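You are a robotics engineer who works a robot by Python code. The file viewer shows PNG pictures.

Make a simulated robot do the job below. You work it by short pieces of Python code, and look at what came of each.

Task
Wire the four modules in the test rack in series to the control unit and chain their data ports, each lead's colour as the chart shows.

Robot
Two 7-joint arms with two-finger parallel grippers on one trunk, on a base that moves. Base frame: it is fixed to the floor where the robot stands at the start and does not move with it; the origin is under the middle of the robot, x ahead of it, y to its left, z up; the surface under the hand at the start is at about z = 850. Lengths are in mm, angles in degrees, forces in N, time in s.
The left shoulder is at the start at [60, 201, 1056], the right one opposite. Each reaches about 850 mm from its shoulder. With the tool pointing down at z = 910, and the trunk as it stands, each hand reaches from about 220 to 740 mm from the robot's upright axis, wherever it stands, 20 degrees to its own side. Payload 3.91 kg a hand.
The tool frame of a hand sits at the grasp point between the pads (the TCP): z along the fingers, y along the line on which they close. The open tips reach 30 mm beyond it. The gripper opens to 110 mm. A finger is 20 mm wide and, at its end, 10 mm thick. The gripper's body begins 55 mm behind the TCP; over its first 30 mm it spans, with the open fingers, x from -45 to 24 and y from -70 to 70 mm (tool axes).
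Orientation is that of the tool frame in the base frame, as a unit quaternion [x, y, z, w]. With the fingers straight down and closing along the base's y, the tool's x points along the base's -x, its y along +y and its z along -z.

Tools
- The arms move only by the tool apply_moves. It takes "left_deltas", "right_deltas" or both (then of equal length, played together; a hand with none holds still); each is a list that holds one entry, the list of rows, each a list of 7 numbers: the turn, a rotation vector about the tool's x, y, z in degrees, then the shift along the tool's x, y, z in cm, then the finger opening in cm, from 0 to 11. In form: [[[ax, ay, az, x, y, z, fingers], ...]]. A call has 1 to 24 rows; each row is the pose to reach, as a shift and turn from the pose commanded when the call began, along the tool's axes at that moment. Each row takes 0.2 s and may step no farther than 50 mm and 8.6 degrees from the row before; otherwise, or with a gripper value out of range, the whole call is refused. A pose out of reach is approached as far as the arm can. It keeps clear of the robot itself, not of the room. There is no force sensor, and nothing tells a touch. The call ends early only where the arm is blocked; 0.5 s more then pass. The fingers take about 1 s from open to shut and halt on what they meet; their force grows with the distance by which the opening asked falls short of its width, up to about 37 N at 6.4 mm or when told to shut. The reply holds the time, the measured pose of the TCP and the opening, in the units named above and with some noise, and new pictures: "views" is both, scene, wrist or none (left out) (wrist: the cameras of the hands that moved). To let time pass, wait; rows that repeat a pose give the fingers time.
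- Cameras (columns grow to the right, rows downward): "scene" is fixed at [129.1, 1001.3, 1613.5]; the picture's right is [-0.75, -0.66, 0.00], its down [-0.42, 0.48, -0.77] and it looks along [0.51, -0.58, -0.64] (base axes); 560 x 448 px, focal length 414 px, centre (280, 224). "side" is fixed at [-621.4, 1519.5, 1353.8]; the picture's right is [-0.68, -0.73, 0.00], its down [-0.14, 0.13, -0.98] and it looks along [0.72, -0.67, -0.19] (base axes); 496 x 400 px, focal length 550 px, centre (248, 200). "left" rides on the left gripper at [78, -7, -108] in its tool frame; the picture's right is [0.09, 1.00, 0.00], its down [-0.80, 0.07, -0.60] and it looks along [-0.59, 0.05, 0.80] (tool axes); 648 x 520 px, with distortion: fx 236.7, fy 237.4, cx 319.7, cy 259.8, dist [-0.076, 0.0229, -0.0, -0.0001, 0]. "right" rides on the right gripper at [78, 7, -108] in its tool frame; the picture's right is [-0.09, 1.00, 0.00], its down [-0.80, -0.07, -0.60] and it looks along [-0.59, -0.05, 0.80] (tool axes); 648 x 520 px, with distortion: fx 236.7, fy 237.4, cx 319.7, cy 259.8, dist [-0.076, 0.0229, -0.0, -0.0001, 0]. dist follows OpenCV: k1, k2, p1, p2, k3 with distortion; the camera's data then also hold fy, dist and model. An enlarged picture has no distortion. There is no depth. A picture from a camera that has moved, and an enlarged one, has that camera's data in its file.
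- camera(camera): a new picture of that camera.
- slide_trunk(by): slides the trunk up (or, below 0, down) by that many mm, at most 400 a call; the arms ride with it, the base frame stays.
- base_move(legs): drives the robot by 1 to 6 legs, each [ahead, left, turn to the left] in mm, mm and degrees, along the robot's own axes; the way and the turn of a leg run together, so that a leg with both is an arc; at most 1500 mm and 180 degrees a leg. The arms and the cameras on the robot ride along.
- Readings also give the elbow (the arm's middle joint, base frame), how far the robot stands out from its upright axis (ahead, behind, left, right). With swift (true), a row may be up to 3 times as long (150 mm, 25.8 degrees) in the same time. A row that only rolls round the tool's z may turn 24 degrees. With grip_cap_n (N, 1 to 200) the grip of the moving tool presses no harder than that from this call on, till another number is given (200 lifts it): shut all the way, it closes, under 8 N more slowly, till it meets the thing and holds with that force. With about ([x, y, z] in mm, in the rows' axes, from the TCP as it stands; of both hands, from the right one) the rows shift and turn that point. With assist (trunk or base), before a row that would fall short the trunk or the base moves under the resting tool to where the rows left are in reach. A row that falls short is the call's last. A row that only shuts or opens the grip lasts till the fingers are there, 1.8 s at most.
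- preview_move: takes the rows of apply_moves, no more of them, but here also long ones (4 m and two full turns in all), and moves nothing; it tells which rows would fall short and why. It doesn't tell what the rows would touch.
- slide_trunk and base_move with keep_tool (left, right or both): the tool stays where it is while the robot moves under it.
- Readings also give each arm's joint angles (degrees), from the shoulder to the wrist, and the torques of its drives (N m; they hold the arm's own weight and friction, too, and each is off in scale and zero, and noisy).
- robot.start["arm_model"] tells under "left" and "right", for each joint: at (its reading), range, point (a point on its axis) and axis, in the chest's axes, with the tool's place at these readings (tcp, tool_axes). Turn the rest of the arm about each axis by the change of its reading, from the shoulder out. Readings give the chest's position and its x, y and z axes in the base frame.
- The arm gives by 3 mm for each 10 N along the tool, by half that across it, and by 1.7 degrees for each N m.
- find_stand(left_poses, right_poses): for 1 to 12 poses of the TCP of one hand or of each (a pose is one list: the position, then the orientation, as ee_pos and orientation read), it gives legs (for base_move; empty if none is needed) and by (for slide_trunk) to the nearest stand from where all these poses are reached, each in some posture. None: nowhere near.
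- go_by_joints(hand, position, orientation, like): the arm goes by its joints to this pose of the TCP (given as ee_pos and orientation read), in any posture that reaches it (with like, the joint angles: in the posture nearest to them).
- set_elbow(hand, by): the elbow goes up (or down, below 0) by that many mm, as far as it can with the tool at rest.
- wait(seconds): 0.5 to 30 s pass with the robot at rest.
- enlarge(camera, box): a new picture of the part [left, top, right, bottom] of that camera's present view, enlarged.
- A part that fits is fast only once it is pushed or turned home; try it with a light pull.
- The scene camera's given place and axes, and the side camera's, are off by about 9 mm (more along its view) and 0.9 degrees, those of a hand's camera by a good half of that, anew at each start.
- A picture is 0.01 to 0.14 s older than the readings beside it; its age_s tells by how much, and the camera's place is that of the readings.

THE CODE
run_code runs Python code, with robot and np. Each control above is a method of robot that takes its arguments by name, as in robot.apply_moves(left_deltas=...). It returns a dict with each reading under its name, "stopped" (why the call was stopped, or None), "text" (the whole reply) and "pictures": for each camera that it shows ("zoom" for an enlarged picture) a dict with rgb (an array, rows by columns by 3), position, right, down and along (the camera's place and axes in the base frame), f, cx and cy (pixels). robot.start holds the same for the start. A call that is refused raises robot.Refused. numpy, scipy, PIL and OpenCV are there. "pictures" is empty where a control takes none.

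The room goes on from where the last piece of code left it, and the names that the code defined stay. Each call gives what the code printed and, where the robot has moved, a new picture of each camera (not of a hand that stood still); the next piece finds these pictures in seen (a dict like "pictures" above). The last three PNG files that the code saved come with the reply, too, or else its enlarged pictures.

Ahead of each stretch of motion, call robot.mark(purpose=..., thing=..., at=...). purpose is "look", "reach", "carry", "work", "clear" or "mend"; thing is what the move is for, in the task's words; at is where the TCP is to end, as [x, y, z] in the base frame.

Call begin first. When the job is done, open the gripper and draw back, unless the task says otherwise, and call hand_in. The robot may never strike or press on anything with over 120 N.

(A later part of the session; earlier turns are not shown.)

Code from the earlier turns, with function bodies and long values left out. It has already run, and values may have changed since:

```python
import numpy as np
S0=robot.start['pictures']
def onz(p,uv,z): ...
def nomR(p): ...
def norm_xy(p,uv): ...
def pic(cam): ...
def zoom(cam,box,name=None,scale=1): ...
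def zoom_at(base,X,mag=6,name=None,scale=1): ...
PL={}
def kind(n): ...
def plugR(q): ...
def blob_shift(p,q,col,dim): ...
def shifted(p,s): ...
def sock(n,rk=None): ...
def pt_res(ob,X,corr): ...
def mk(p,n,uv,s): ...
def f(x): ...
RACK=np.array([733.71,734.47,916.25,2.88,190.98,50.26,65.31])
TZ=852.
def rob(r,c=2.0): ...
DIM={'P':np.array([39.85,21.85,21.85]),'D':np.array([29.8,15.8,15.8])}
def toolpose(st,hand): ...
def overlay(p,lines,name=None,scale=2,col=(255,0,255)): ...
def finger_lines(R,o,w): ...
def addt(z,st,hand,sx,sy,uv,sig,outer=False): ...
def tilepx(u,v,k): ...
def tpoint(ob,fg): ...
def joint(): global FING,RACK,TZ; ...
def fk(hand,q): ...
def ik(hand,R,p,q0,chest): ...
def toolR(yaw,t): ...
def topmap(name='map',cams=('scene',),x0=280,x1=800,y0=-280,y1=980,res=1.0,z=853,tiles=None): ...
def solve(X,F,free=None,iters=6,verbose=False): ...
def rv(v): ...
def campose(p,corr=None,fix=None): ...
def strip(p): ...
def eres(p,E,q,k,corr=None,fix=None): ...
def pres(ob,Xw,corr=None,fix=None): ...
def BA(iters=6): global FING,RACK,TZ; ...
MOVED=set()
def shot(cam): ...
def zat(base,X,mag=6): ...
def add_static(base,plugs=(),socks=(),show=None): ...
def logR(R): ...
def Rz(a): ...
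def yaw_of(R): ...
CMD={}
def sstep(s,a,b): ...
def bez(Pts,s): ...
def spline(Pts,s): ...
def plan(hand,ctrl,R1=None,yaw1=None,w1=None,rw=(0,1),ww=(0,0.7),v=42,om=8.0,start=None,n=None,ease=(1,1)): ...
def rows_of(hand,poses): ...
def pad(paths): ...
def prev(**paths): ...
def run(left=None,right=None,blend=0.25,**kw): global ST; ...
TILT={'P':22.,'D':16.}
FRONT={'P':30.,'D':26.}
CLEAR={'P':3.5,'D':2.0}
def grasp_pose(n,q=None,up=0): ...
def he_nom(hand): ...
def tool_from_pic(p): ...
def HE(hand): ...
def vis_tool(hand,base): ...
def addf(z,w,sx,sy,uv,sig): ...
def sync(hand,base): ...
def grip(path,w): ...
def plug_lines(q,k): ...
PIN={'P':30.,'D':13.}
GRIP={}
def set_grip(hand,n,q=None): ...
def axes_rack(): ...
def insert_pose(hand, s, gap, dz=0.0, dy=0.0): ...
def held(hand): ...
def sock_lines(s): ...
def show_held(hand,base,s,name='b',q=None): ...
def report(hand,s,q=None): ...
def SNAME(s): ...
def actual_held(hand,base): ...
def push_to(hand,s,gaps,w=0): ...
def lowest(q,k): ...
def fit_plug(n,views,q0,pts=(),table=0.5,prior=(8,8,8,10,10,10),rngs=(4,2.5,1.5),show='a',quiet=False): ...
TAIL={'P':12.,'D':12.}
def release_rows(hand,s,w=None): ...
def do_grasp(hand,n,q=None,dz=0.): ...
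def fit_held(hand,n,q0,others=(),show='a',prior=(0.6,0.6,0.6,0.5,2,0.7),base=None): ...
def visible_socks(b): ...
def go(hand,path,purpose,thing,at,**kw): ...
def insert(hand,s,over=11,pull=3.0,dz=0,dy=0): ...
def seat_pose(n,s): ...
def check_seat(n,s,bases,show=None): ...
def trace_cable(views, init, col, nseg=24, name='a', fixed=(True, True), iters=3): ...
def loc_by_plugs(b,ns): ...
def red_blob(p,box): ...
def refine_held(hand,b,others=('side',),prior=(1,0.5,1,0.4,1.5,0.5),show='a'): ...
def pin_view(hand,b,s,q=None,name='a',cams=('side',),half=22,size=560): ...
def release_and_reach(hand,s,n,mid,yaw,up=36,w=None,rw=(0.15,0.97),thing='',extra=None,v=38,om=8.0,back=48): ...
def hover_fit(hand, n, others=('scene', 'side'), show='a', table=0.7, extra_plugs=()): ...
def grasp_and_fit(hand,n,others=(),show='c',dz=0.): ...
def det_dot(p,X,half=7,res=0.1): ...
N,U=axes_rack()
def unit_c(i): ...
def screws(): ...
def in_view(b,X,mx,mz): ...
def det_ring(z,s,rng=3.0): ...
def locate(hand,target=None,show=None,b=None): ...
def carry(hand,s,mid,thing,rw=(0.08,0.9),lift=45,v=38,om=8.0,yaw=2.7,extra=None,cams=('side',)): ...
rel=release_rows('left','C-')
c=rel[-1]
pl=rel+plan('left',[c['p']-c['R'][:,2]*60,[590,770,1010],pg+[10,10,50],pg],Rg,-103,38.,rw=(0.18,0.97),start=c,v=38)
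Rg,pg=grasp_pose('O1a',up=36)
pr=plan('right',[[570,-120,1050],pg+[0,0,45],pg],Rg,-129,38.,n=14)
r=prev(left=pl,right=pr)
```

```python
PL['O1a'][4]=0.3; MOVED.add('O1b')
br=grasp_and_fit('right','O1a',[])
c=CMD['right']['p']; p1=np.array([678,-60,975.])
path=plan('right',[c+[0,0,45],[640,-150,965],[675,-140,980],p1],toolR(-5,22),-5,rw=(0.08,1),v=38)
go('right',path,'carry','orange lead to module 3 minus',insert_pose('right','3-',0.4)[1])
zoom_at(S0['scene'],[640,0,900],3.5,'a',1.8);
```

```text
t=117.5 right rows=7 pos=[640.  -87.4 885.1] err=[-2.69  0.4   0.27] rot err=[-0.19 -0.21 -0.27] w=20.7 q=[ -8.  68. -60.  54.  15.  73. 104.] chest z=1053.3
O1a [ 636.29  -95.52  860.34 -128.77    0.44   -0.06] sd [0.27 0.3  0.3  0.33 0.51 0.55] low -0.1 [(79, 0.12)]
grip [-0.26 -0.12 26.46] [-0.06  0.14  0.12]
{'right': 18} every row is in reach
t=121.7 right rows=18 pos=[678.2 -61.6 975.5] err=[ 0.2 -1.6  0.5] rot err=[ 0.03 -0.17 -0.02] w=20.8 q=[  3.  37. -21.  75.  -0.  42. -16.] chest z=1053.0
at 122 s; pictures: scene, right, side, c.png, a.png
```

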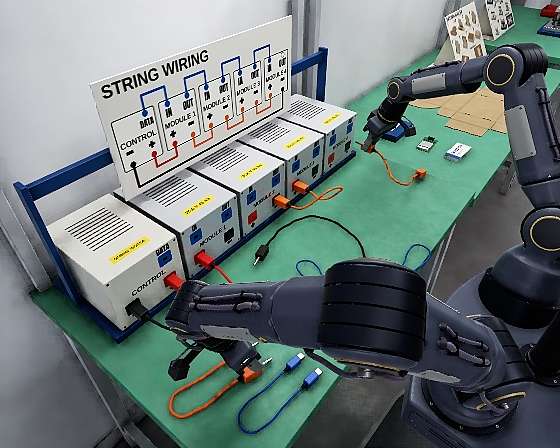

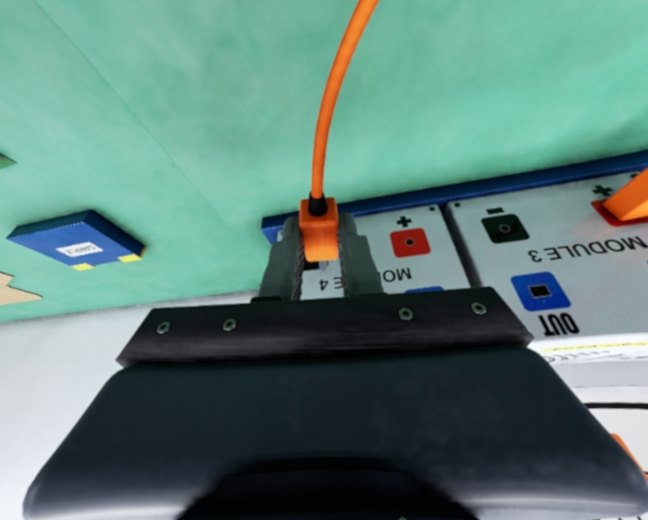

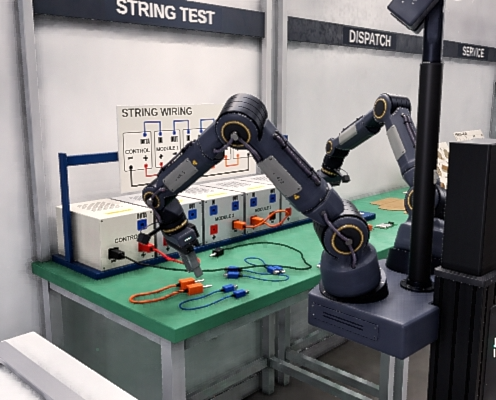

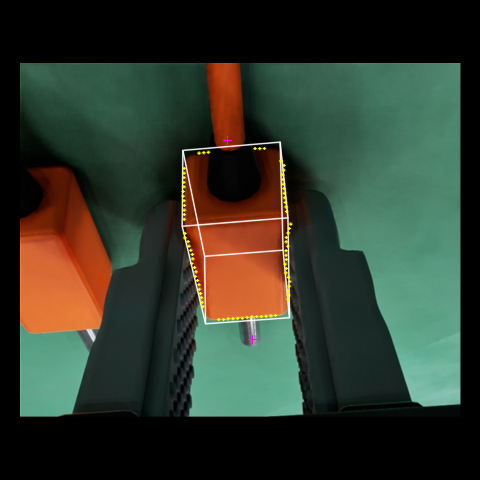

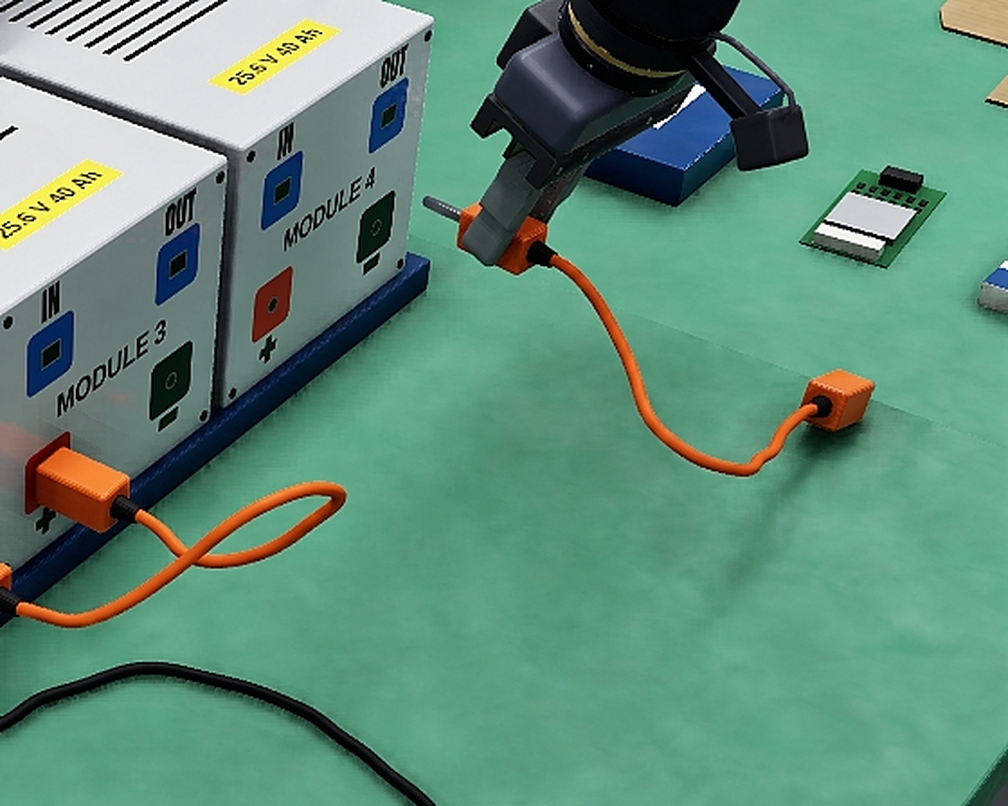

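```python
def carry_on(hand,s,mid,thing,rw=(0,0.9),v=34,yaw=2.7,cams=('side',),pre=()):
    k=kind(GRIP[hand]['n']); Ri,pi_=insert_pose(hand,s,PIN[k]+8)
    path=list(pre)+plan(hand,list(mid)+[pi_-N*26+[0,0,2],pi_],Ri,yaw,rw=rw,v=v,start=pre[-1] if pre else None)
    go(hand,path,'carry',thing+' to '+SNAME(s),insert_pose(hand,s,0.4)[1])
    b=locate(hand,s); sync(hand,b); report(hand,s); show_held(hand,b,s); pin_view(hand,b,s,cams=cams); return b
br=carry_on('right','3-',[[672,50,960]],'orange lead',cams=('side','scene'))
```

```text
{'right': 7} every row is in reach
t=123.4 right rows=7 pos=[695.1 104.1 940.1] err=[-1.22  1.02  1.65] rot err=[ 0.19  0.24 -0.33] w=20.8 q=[-13.  44. -22.  81.  -4.  35.  -3.] chest z=1053.0
right34 [-0.01  0.06 -0.02 -1.8   0.32 -0.81] sd [0.19 0.33 0.39] {'2O': 0.2, '4+': 0.4, '4-': 0.6, 's2Rb': 0.6, 's4Lb': 0.2, 's4Rt': 0.8, 's4Rb': 0.2, 'ring': 0.5}
sync right [-0.43  0.23  0.75] [ 0.12  0.06 -0.25]
tip (N,U,z) [-8.76  0.24  1.05] front [-38.76   0.41   1.11] ang [-0.33  0.11  0.17]
at 123 s; pictures: scene, right, side, b.png, a.png
```

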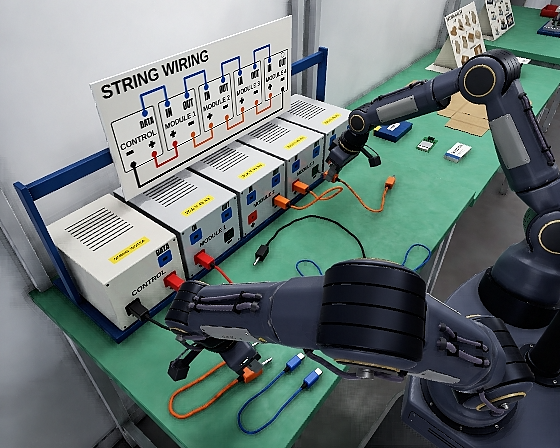

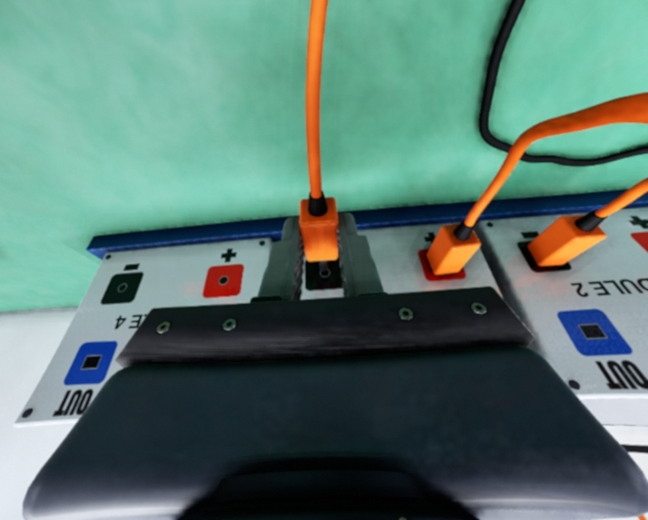

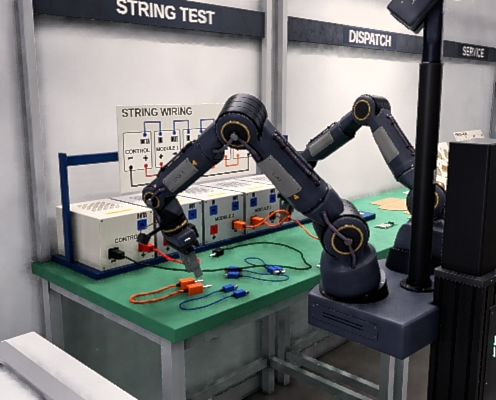

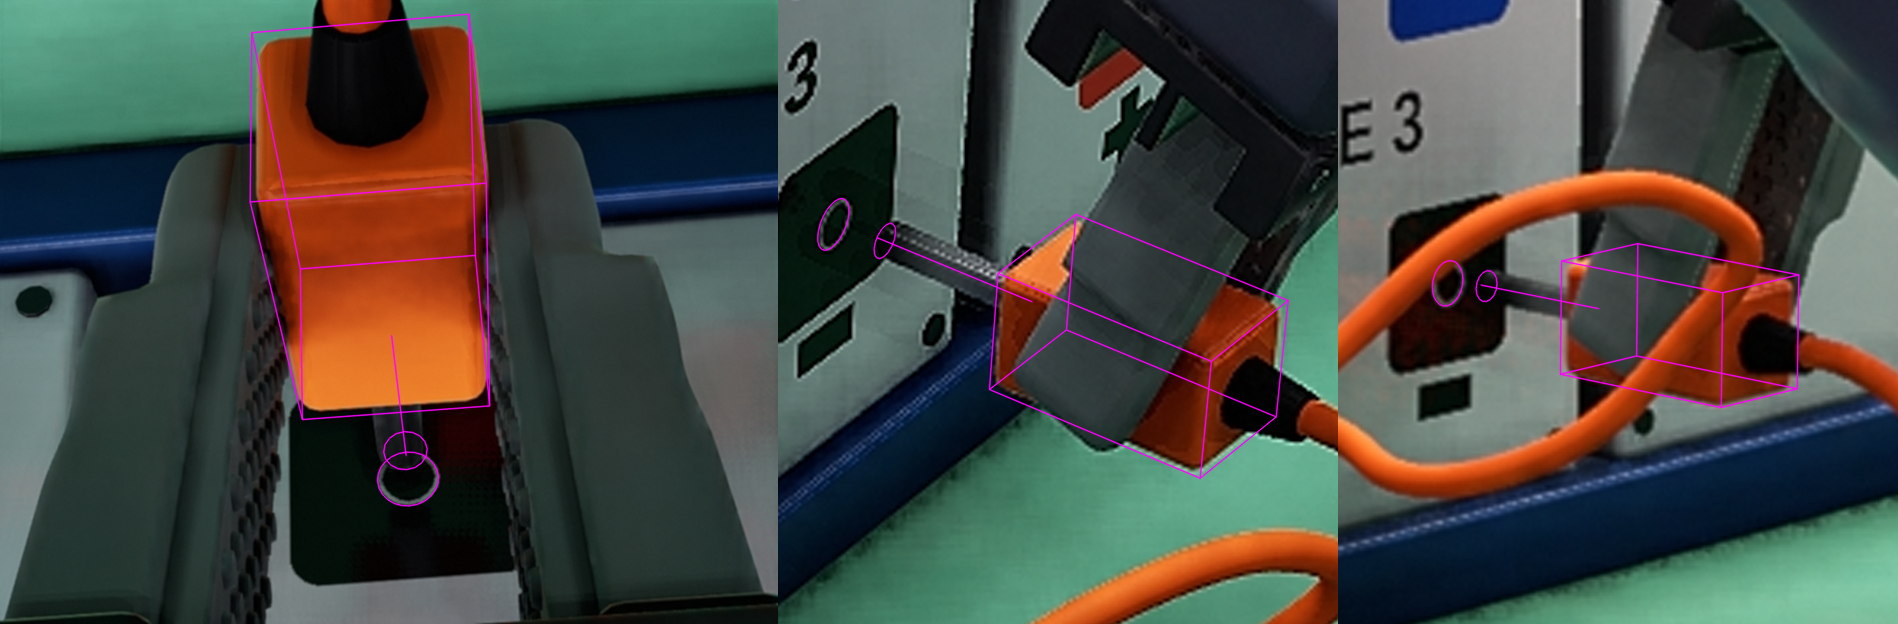

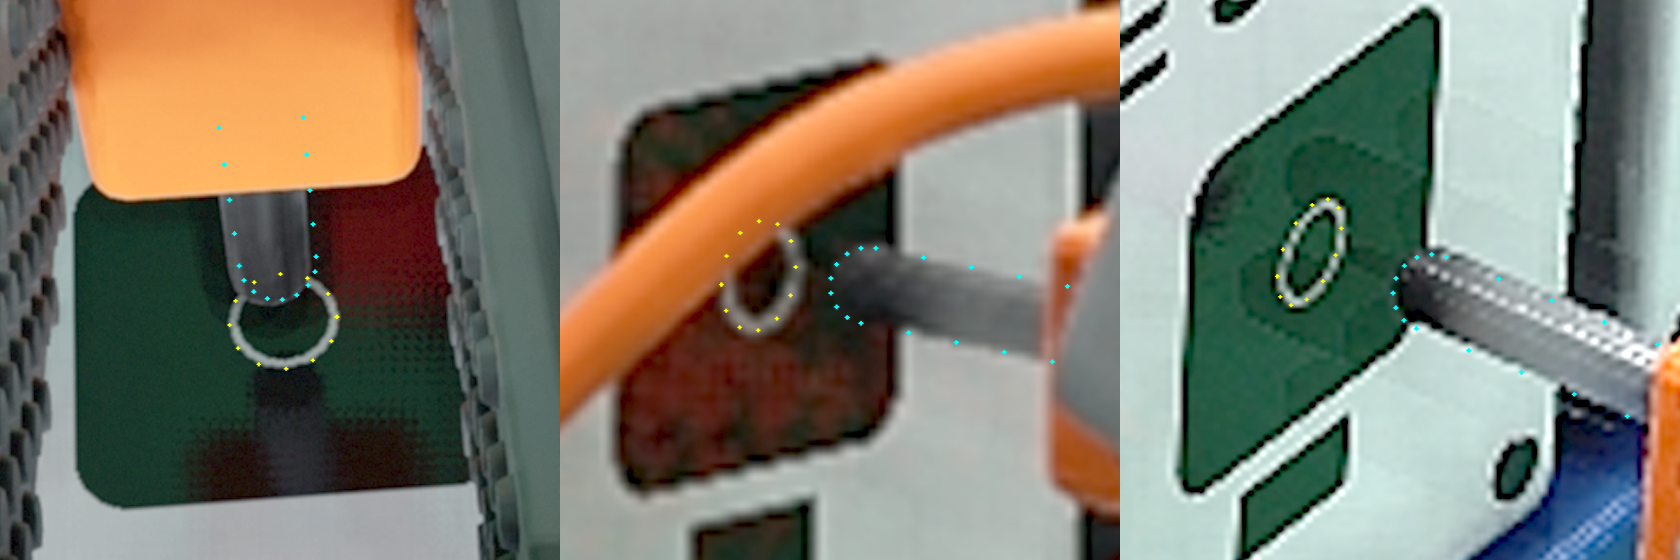

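```python
set_grip('right','O1a',held('right')+np.array([0,0,0,-0.65,-0.4,0]))
br=insert('right','3-')
z=zoom_at(S0['scene'],[590,-60,865],6,'a',2)
```

```text
grip [-0.26 -0.12 26.46] [-0.06 -0.26 -0.53]
t=126.0 right rows=11 pos=[733.5 104.6 938.4] err=[ 2.04 -0.04 -0.12] rot err=[-0.43 -0.42 -0.05] w=20.7 q=[-11.  49. -20.  71.  -4.  39.  -4.] chest z=1053.8
torque change [-0.45 -0.63 -0.05  1.43 -0.03  0.76 -0.07]
right35 [ 0.01  0.03  0.04 -1.89  0.06 -0.91] sd [0.25 0.42 0.37] {'4+': 0.3, '4-': 0.5, 's2Rb': 0.5, 's3Lt': 0.6, 's4Lb': 0.3, 's4Rb': 0.5}
tool vs cmd (N,U,z) [ 2.32  0.1  -0.09] [-0.28 -0.5  -0.01]
tip (N,U,z) [29.52 -0.04  0.42] front [-0.47 -0.04  0.17] ang [-0.01 -0.48 -0.31]
at 126 s; pictures: scene, right, side, b.png, a.png
```

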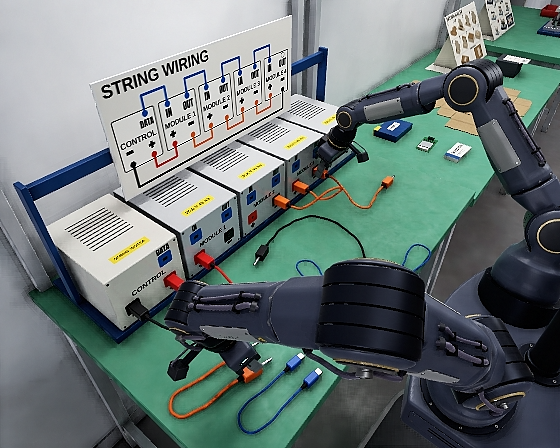

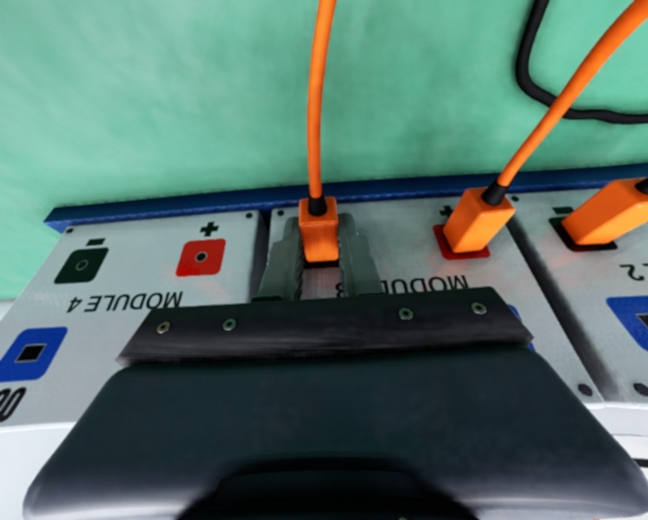

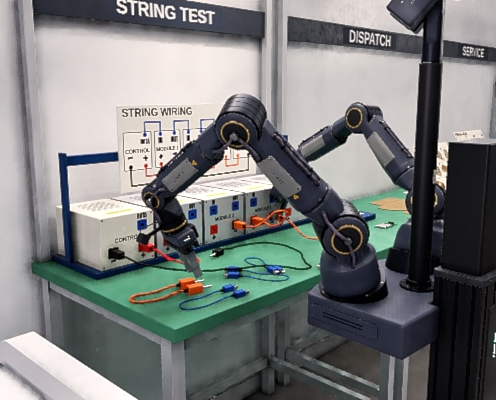

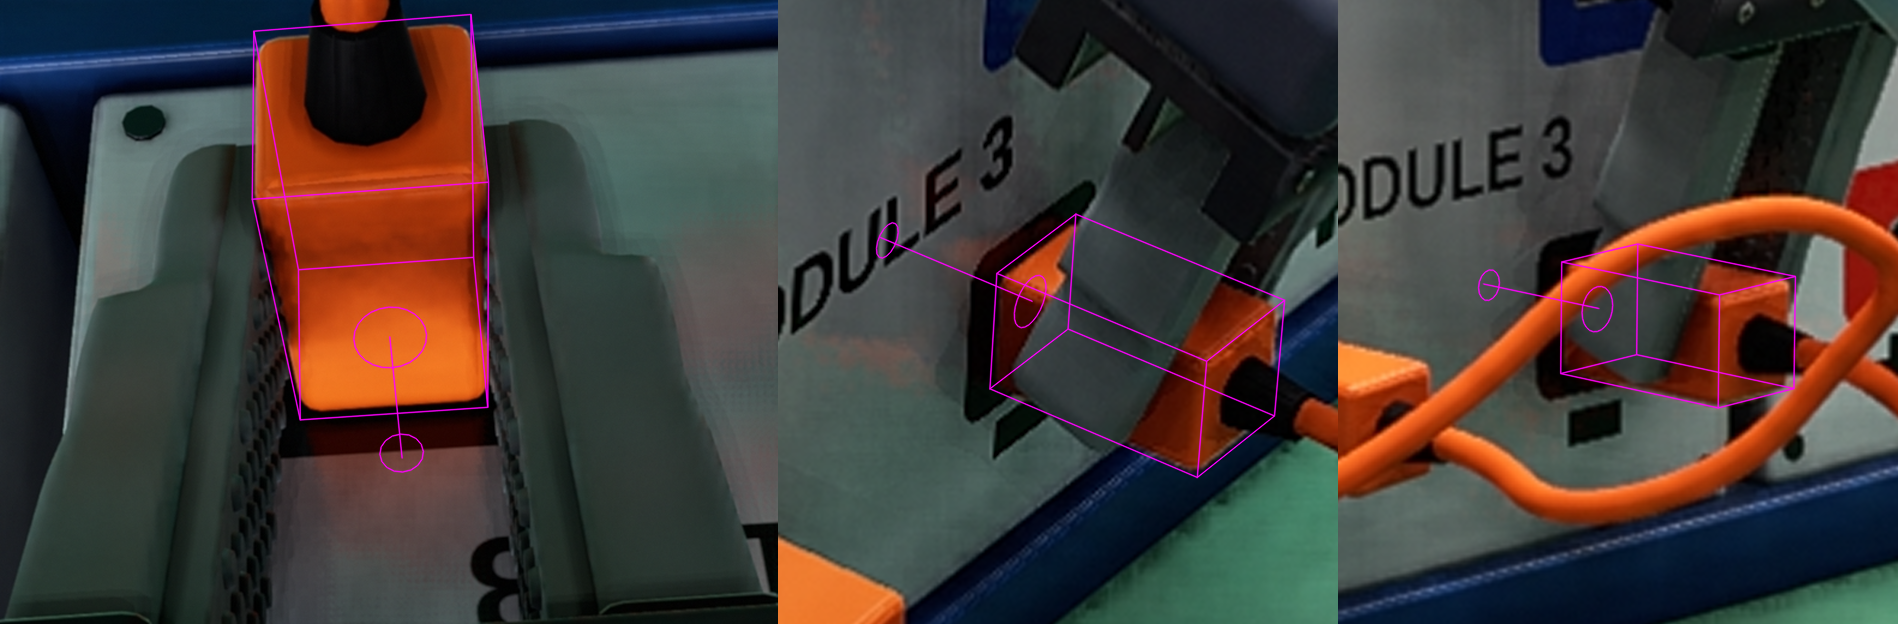

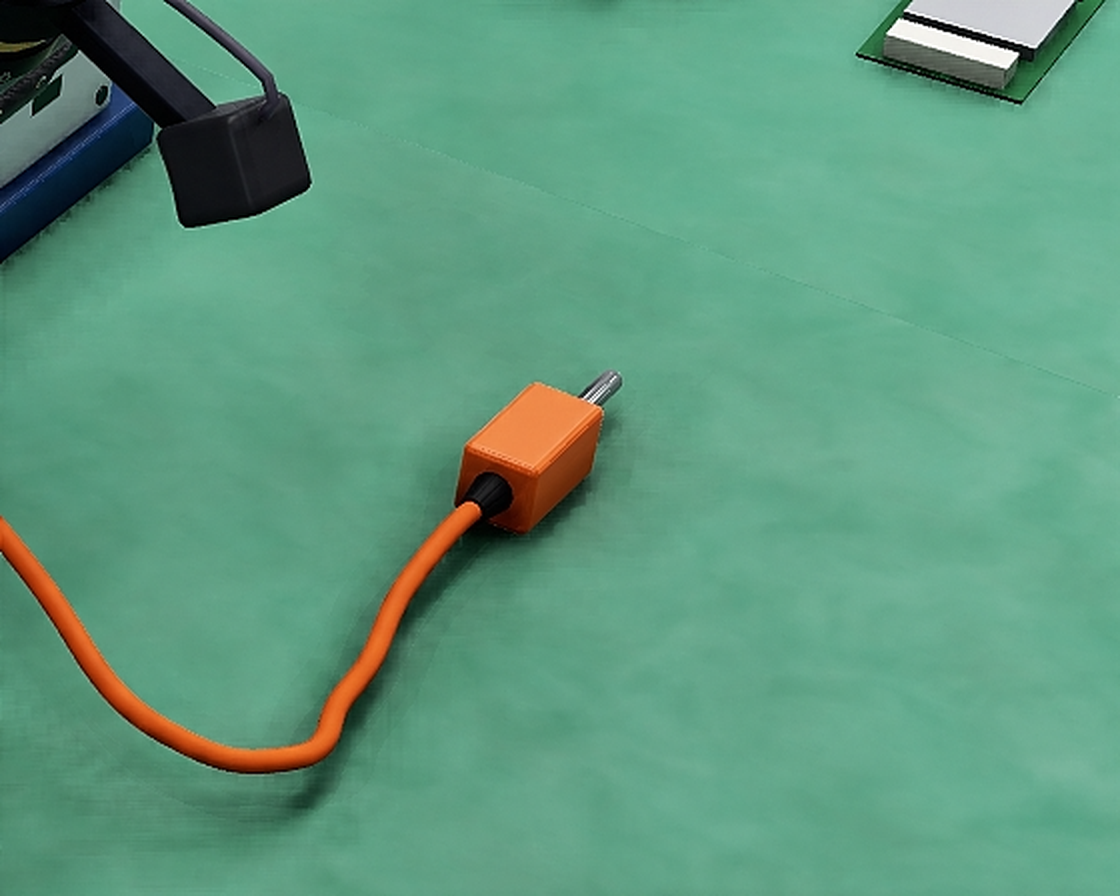

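```python
def init_from_clicks(z,tip,tail,k,s=2):
    zz=TZ+DIM[k][2]/2; T=onz(z,np.array(tip)/s,zz); Bk=onz(z,np.array(tail)/s,zz); d=T-Bk; L=np.linalg.norm(d); d/=L; print('length',round(L,1))
    return np.r_[Bk+d*(TAIL[k]+DIM[k][0]/2),np.degrees(np.arctan2(d[1],d[0])),0,0]
q0=init_from_clicks(z,(615,378),(475,510),'P')
PL['O1b']=fit_plug('O1b',[z],q0,prior=(10,10,3,6,2,3),show='c')
release_and_reach('right','3-','O1b',[[660,20,1000]],-65,thing='orange lead, second plug',back=55)
br=hover_fit('right','O1b',others=('scene',),table=0.3)
```

```text
length 79.7
O1b [597.22 -57.02 860.31 -87.07  -0.02  -0.08] sd [0.38 0.86 0.56 0.59 0.85 1.24] low -0.0 [(86, 0.05)]
{'right': 17} every row is in reach
t=130.3 right rows=17 pos=[596.7 -46.2 919.9] err=[-0.    0.76 -0.54] rot err=[-0.16 -0.08  0.06] w=36.8 q=[-26.  53. -60.  86.   5.  46.  70.] chest z=1053.8
O1b [597.17 -56.93 860.39 -87.     0.2   -0.2 ] sd [0.29 0.64 0.44 0.59 0.94 1.27] low -0.0 [(86, 0.04)]
sync right [0.75 0.13 0.16] [-0.04 -0.06  0.01]
O1b [597.18 -56.97 860.37 -87.28   0.13   0.07] sd [0.24 0.5  0.35 0.34 0.73 0.72] low 0.0 hand edges 83 0.05
at 130 s; pictures: scene, right, side, c.png, a.png
```

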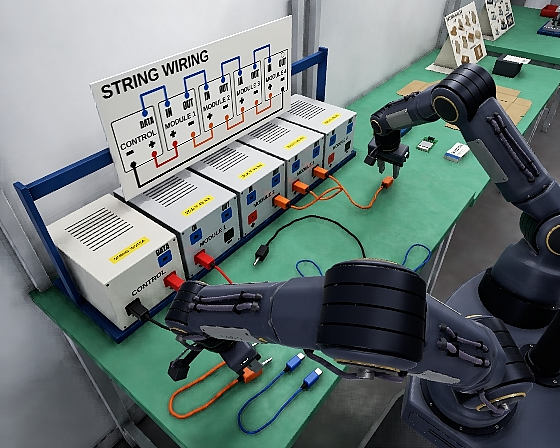

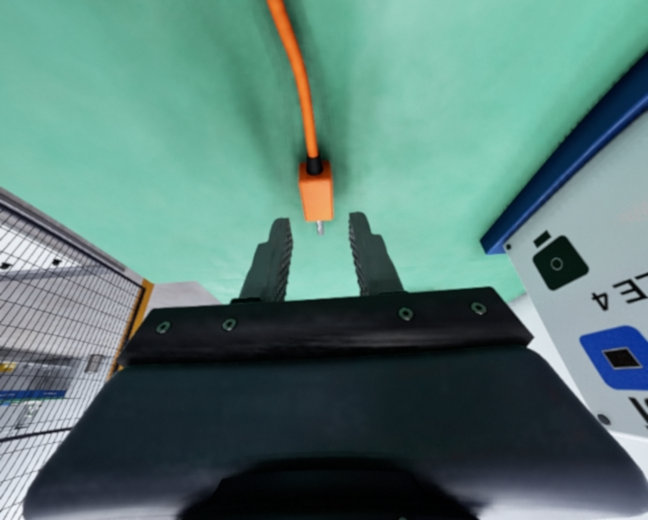

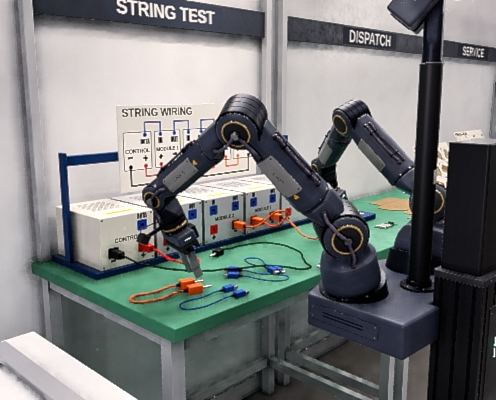

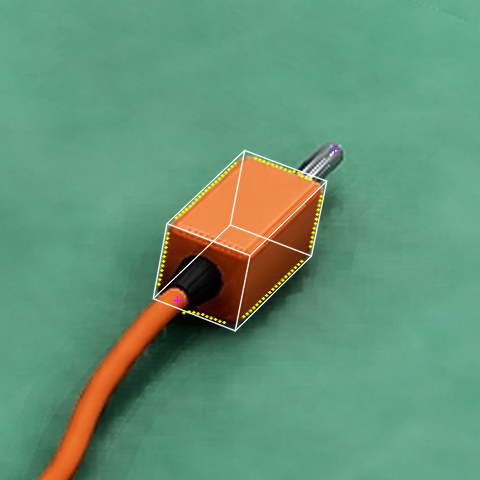

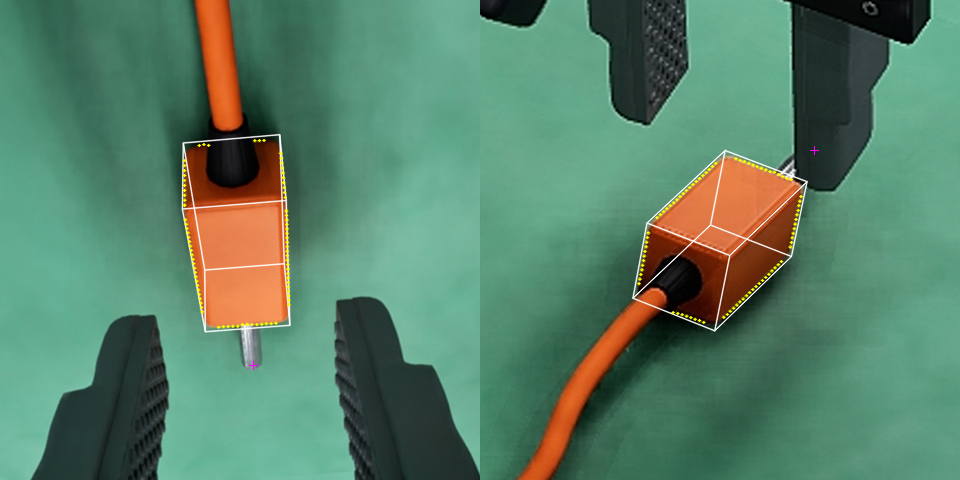

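```python
br=grasp_and_fit('right','O1b',[])
br=carry('right','4+',[[640,-35,945]],'orange lead',lift=40,cams=('side','scene'))
```

```text
t=132.3 right rows=7 pos=[597.4 -48.6 883.4] err=[ 0.69 -1.64 -1.13] rot err=[-0.33  0.08  0.32] w=21.0 q=[-23.  57. -57.  87.   6.  41.  70.] chest z=1053.8
O1b [597.05 -56.73 860.6  -87.49   0.1    0.07] sd [0.11 0.4  0.3  0.33 0.51 0.58] low 0.3 [(78, 0.1)]
grip [-0.16 -0.12 25.85] [ 0.07 -0.04 -0.21]
{'right': 14} every row is in reach
t=135.6 right rows=14 pos=[699.8  11.5 937.2] err=[-1.19 -1.68 -0.75] rot err=[-0.15 -0.3   0.06] w=21.1 q=[  2.  42. -15.  76.  -6.  37. -14.] chest z=1053.8
right38 [-0.02  0.06  0.02 -2.13  0.04 -1.11] sd [0.3  0.45 0.47] {'3I': 0.2, '4-': 0.2, 's3Rb': 0.1, 's4Rb': 0.3, 'ring': 0.1}
sync right [-0.42 -0.82 -0.48] [-0.04 -0.06  0.14]
tip (N,U,z) [-8.72 -1.08 -0.53] front [-38.72  -1.16  -0.6 ] ang [ 0.16 -0.13 -0.08]
at 136 s; pictures: scene, right, side, c.png, b.png, a.png
```

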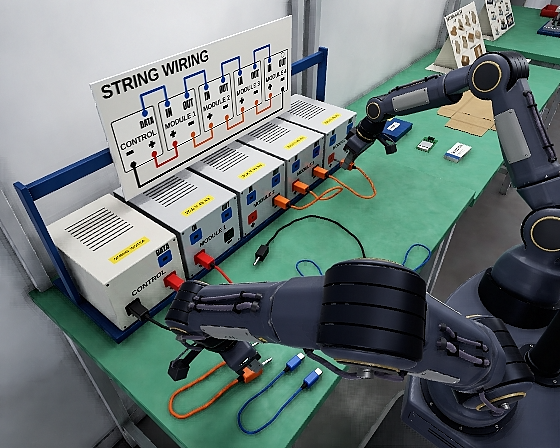

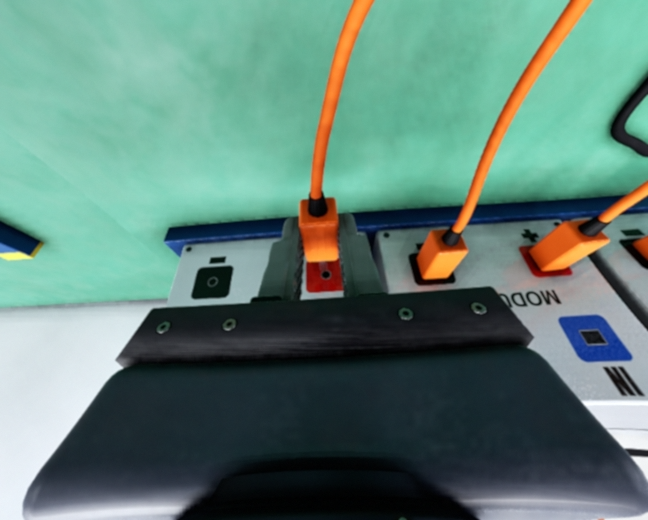

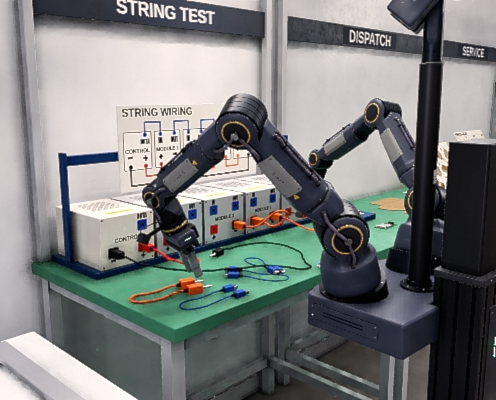

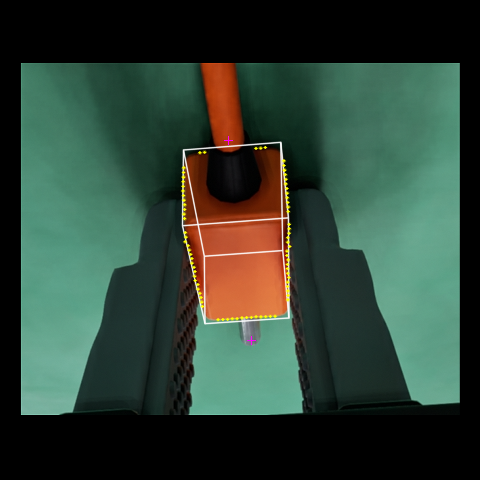

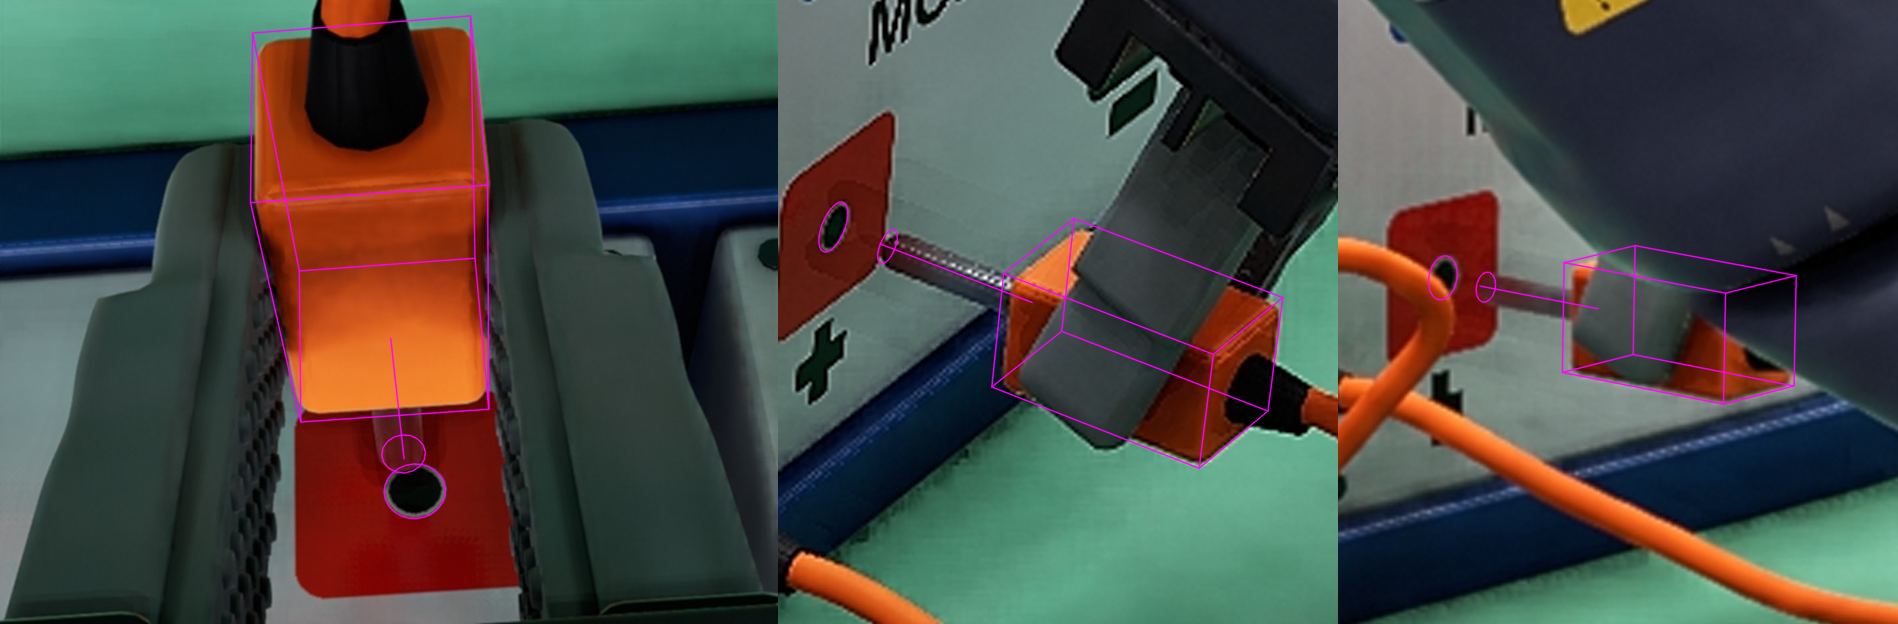

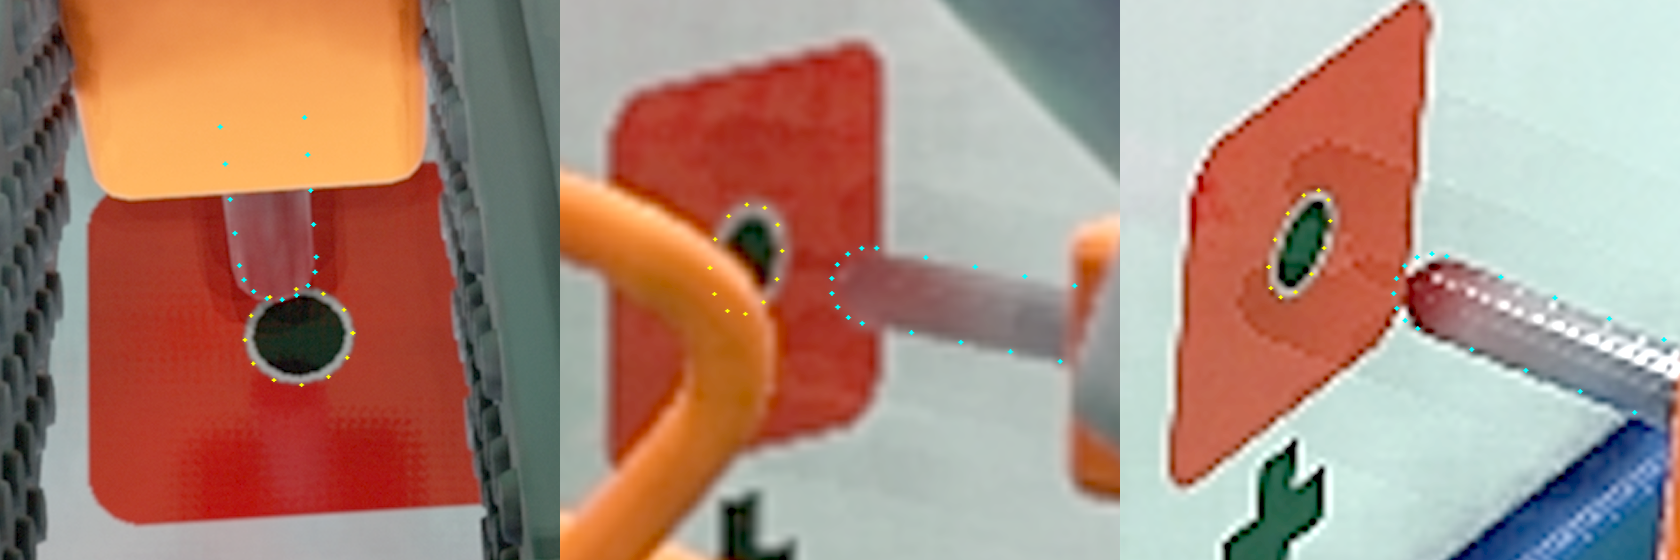

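```python
br=insert('right','4+',dy=0.35,dz=0.2)
X=onz(S0['scene'],(262,253),TZ+11); print(X)
vs=[zoom_at(S0[c],X,6) for c in('scene','side')]
PL['Ka']=fit_plug('Ka',vs,np.r_[X,112,0,0],rngs=(6,4,2.5,1.5),prior=(10,10,1,15,2,3),table=0.3)
```

```text
t=138.0 right rows=11 pos=[739.9  14.9 937.1] err=[ 3.97 -0.29 -1.05] rot err=[-0.24 -0.19 -0.07] w=21.0 q=[  2.  48. -14.  65.  -5.  42. -13.] chest z=1054.1
torque change [-1.79 -1.35 -0.31  1.22  0.06  0.87  0.05]
right39 [-0.03  0.05 -0.01 -1.12 -0.3  -0.77] sd [0.48 0.56 0.48] {'4-': 0.1, 's3Rb': 0.2, 's4Rb': 0.2}
tool vs cmd (N,U,z) [ 3.26 -0.08 -0.65] [-0.14 -0.38 -0.07]
tip (N,U,z) [30.41  0.13 -0.06] front [ 0.41  0.16 -0.25] ang [-0.07 -0.37 -0.16]
[677.95 439.34 860.3 ]
Ka [677.46 439.41 860.6  109.76  -1.08   0.08] sd [0.26 0.3  0.21 0.6  0.57 1.  ] low -0.0 [(77, 0.11), (79, 0.39)]
at 138 s; pictures: scene, right, side, b.png, a.png
```

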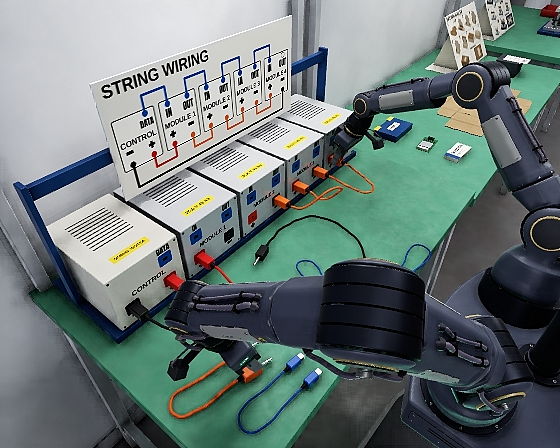

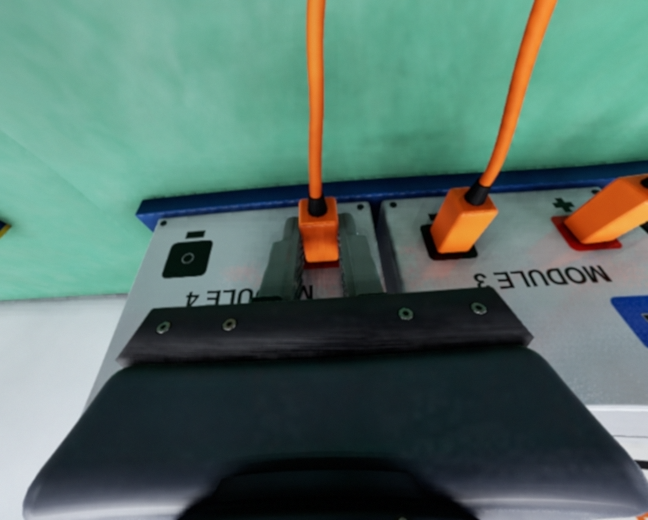

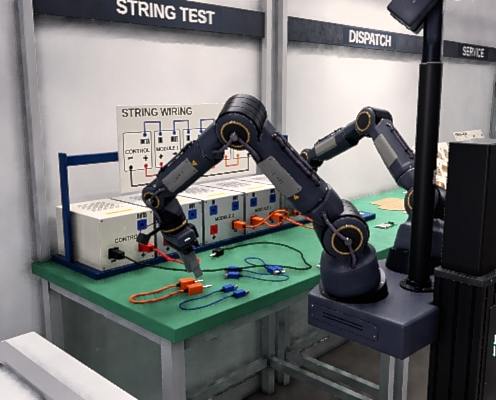

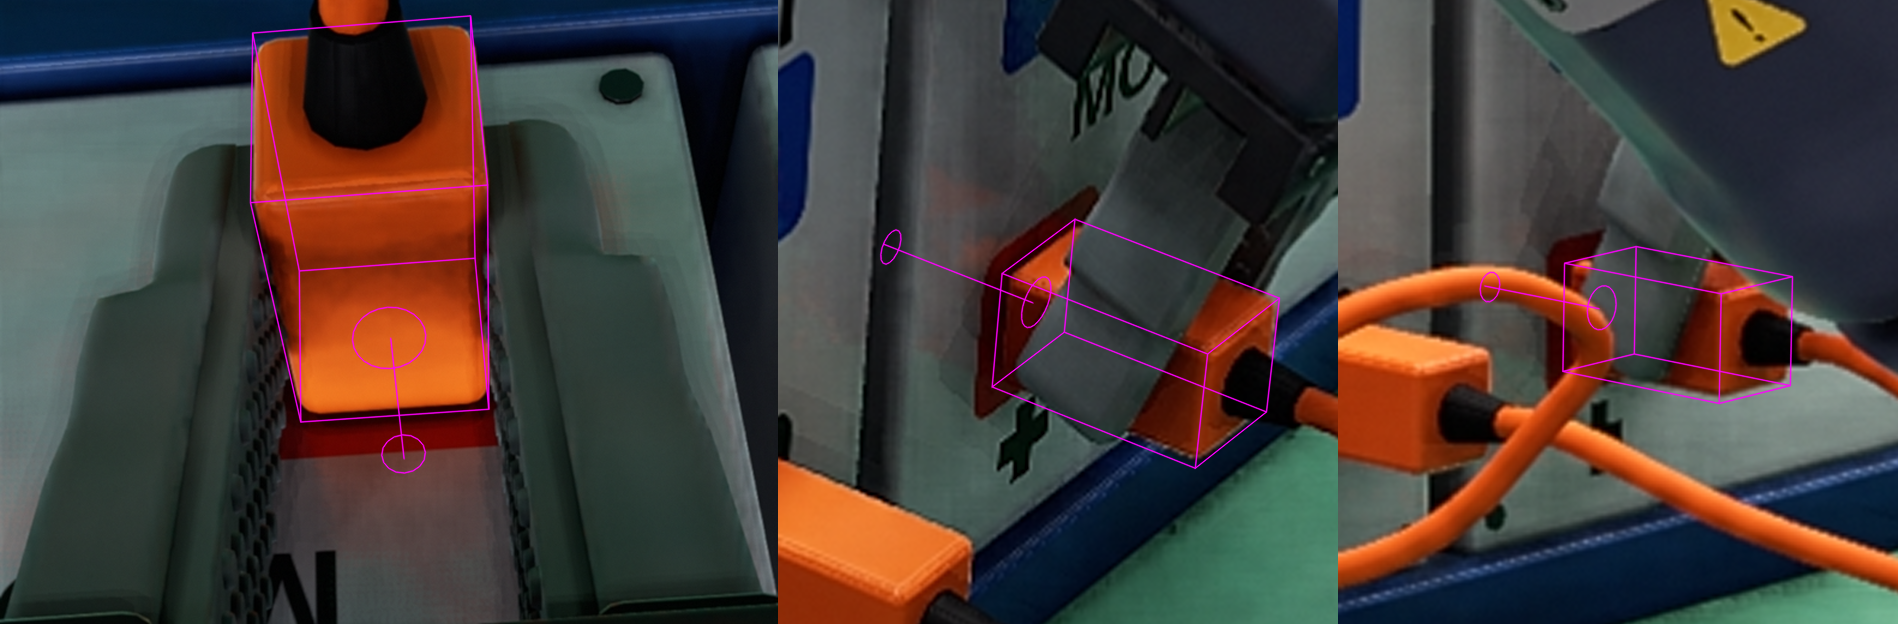

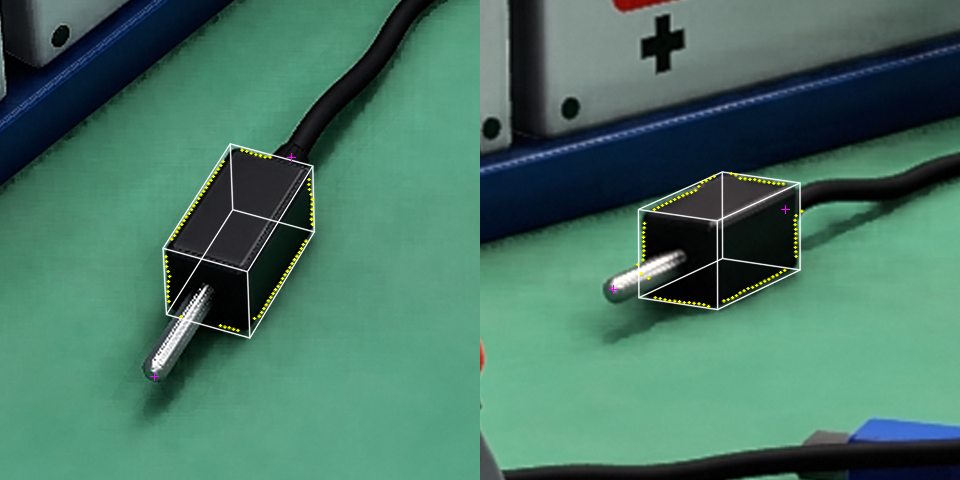

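```python
b=pic('right'); Rh,th=HE('right')
for uv in[(150,310),(495,286),(115,362),(535,345)]:
    x_,y_=norm_xy(b,uv); d=Rh@np.array([x_,y_,1]); print([ (th+d*(xx-th[0])/d[0]).round(1) for xx in(20,24)])
def body_pts(w=22):
    Pb=[[x,y,z] for x in(-22,24) for y in(-62,62) for z in(-55,-72)]+[[x,y,z] for x in(-24,24) for y in(-58,58) for z in(-72,-100)]+[[-45,y,z] for y in(-24,24) for z in(-55,-100)]
    Pb+=[[45*np.cos(a),45*np.sin(a),z] for a in np.arange(0,6.28,0.4) for z in(-110,-160,-205,-245)]+[[78+x,y,-115+z] for x in(-15,28) for y in(-24,24) for z in(-22,18)]
    Pb+=[[x,s_*(w/2+t),z] for x in(-10.5,10.5) for s_ in(-1,1) for t,z in((0,30),(10,30),(15,3),(15,-55))]
    return np.array(Pb,float)
def rack_clear(R,p,w=22):
    Xw=p+body_pts(w)@R.T; N,U=axes_rack(); d=(np.array(RACK[:3])-Xw)@N; u=(Xw-np.array(RACK[:3]))@U
    dd=np.where(Xw[:,2]>1017,np.hypot(np.maximum(d,0),Xw[:,2]-1017),d); return dd.min().round(1),(Xw[:,2].min()-TZ).round(1)
def lean_pose(n,roll,dyaw=0,dz=0,up=0):
    q=PL[n]; k=kind(n); t=np.radians(TILT[k]); Rp=plugR(np.array([0,0,0,q[3]+dyaw,q[4],roll])); hgt=CLEAR[k]+10*np.sin(t)+30*np.cos(t)-DIM[k][2]/2+dz
    return Rp@toolR(0,TILT[k]),q[:3]+Rp@np.array([DIM[k][0]/2-FRONT[k],0,hgt+up])
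PL['Ka'][4]=0; PL['Ka'][2]=TZ+11
for roll,dyaw in[(0,0),(-8,0),(-8,-4),(-10,-4)]: print(roll,dyaw,rack_clear(*lean_pose('Ka',roll,dyaw,3),34))
```

```text
[array([ 20. , -58.1, -53.5]), array([ 24. , -53.6, -57.4])]
[array([ 20. ,  58.2, -52.7]), array([ 24. ,  54.4, -56.6])]
[array([ 20. , -57.4, -72.9]), array([ 24. , -52.9, -75.3])]
[array([ 20. ,  55.7, -74.5]), array([ 24. ,  52.1, -76.8])]
0 0 (np.float64(-5.6), np.float64(6.4))
-8 0 (np.float64(6.0), np.float64(2.7))
-8 -4 (np.float64(8.7), np.float64(2.7))
-10 -4 (np.float64(11.3), np.float64(1.8))
at 138 s; pictures: none, as the robot has not moved
```

```python
Rg,pg=lean_pose('Ka',-9,-4,3.5,up=36); rel=release_rows('right','4+'); c=rel[-1]
path=rel+plan('right',[c['p']-c['R'][:,2]*75,[650,130,1070],[630,330,1050],pg+[-18,0,60],pg],Rg,106,36.,rw=(0.12,0.92),start=c,v=42)
print([float(rack_clear(q_['R'],q_['p'],36)[0]) for q_ in path])
go('right',path,'reach','black lead, second plug',lean_pose('Ka',-9,-4,3.5)[1])
br=hover_fit('right','Ka',others=('side',),table=0.3)
check_seat('O1b','4+',[S0['scene']],None); check_seat('O1a','3-',[S0['scene']],None)
```

```text
[8.8, 8.8, 16.2, 30.8, 46.1, 57.7, 65.6, 71.7, 76.2, 79.2, 81.0, 81.8, 81.8, 81.3, 80.4, 73.7, 49.8, 27.6, 19.1, 15.5]
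{'right': 20} every row is in reach
t=142.9 right rows=20 pos=[669.7 427.4 921.5] err=[-0.92  0.39 -1.65] rot err=[ 0.01  0.25 -0.01] w=35.7 q=[-15.  66.  16.  56. -15.  57. -78.] chest z=1054.3
Ka [677.04 439.71 860.72 111.68  -1.11   0.88] sd [1.13 0.96 0.4  0.92 0.69 1.62] low -0.0 [(77, 0.28)]
sync right [-1.03  0.41  1.63] [0.15 0.15 0.1 ]
Ka [677.49 440.27 860.8  106.66  -0.09  -4.75] sd [0.62 0.54 0.24 0.54 0.64 1.  ] low -0.2 hand edges 81 0.44
4+ offset from seated (N,U,z) [ 0.25 -0.08  0.1 ] angles [-0.01  0.05  1.02] inliers 36
3- offset from seated (N,U,z) [-0.    0.07 -0.06] angles [-0.   -0.27  0.76] inliers 73
at 143 s; pictures: scene, right, side, a.png
```

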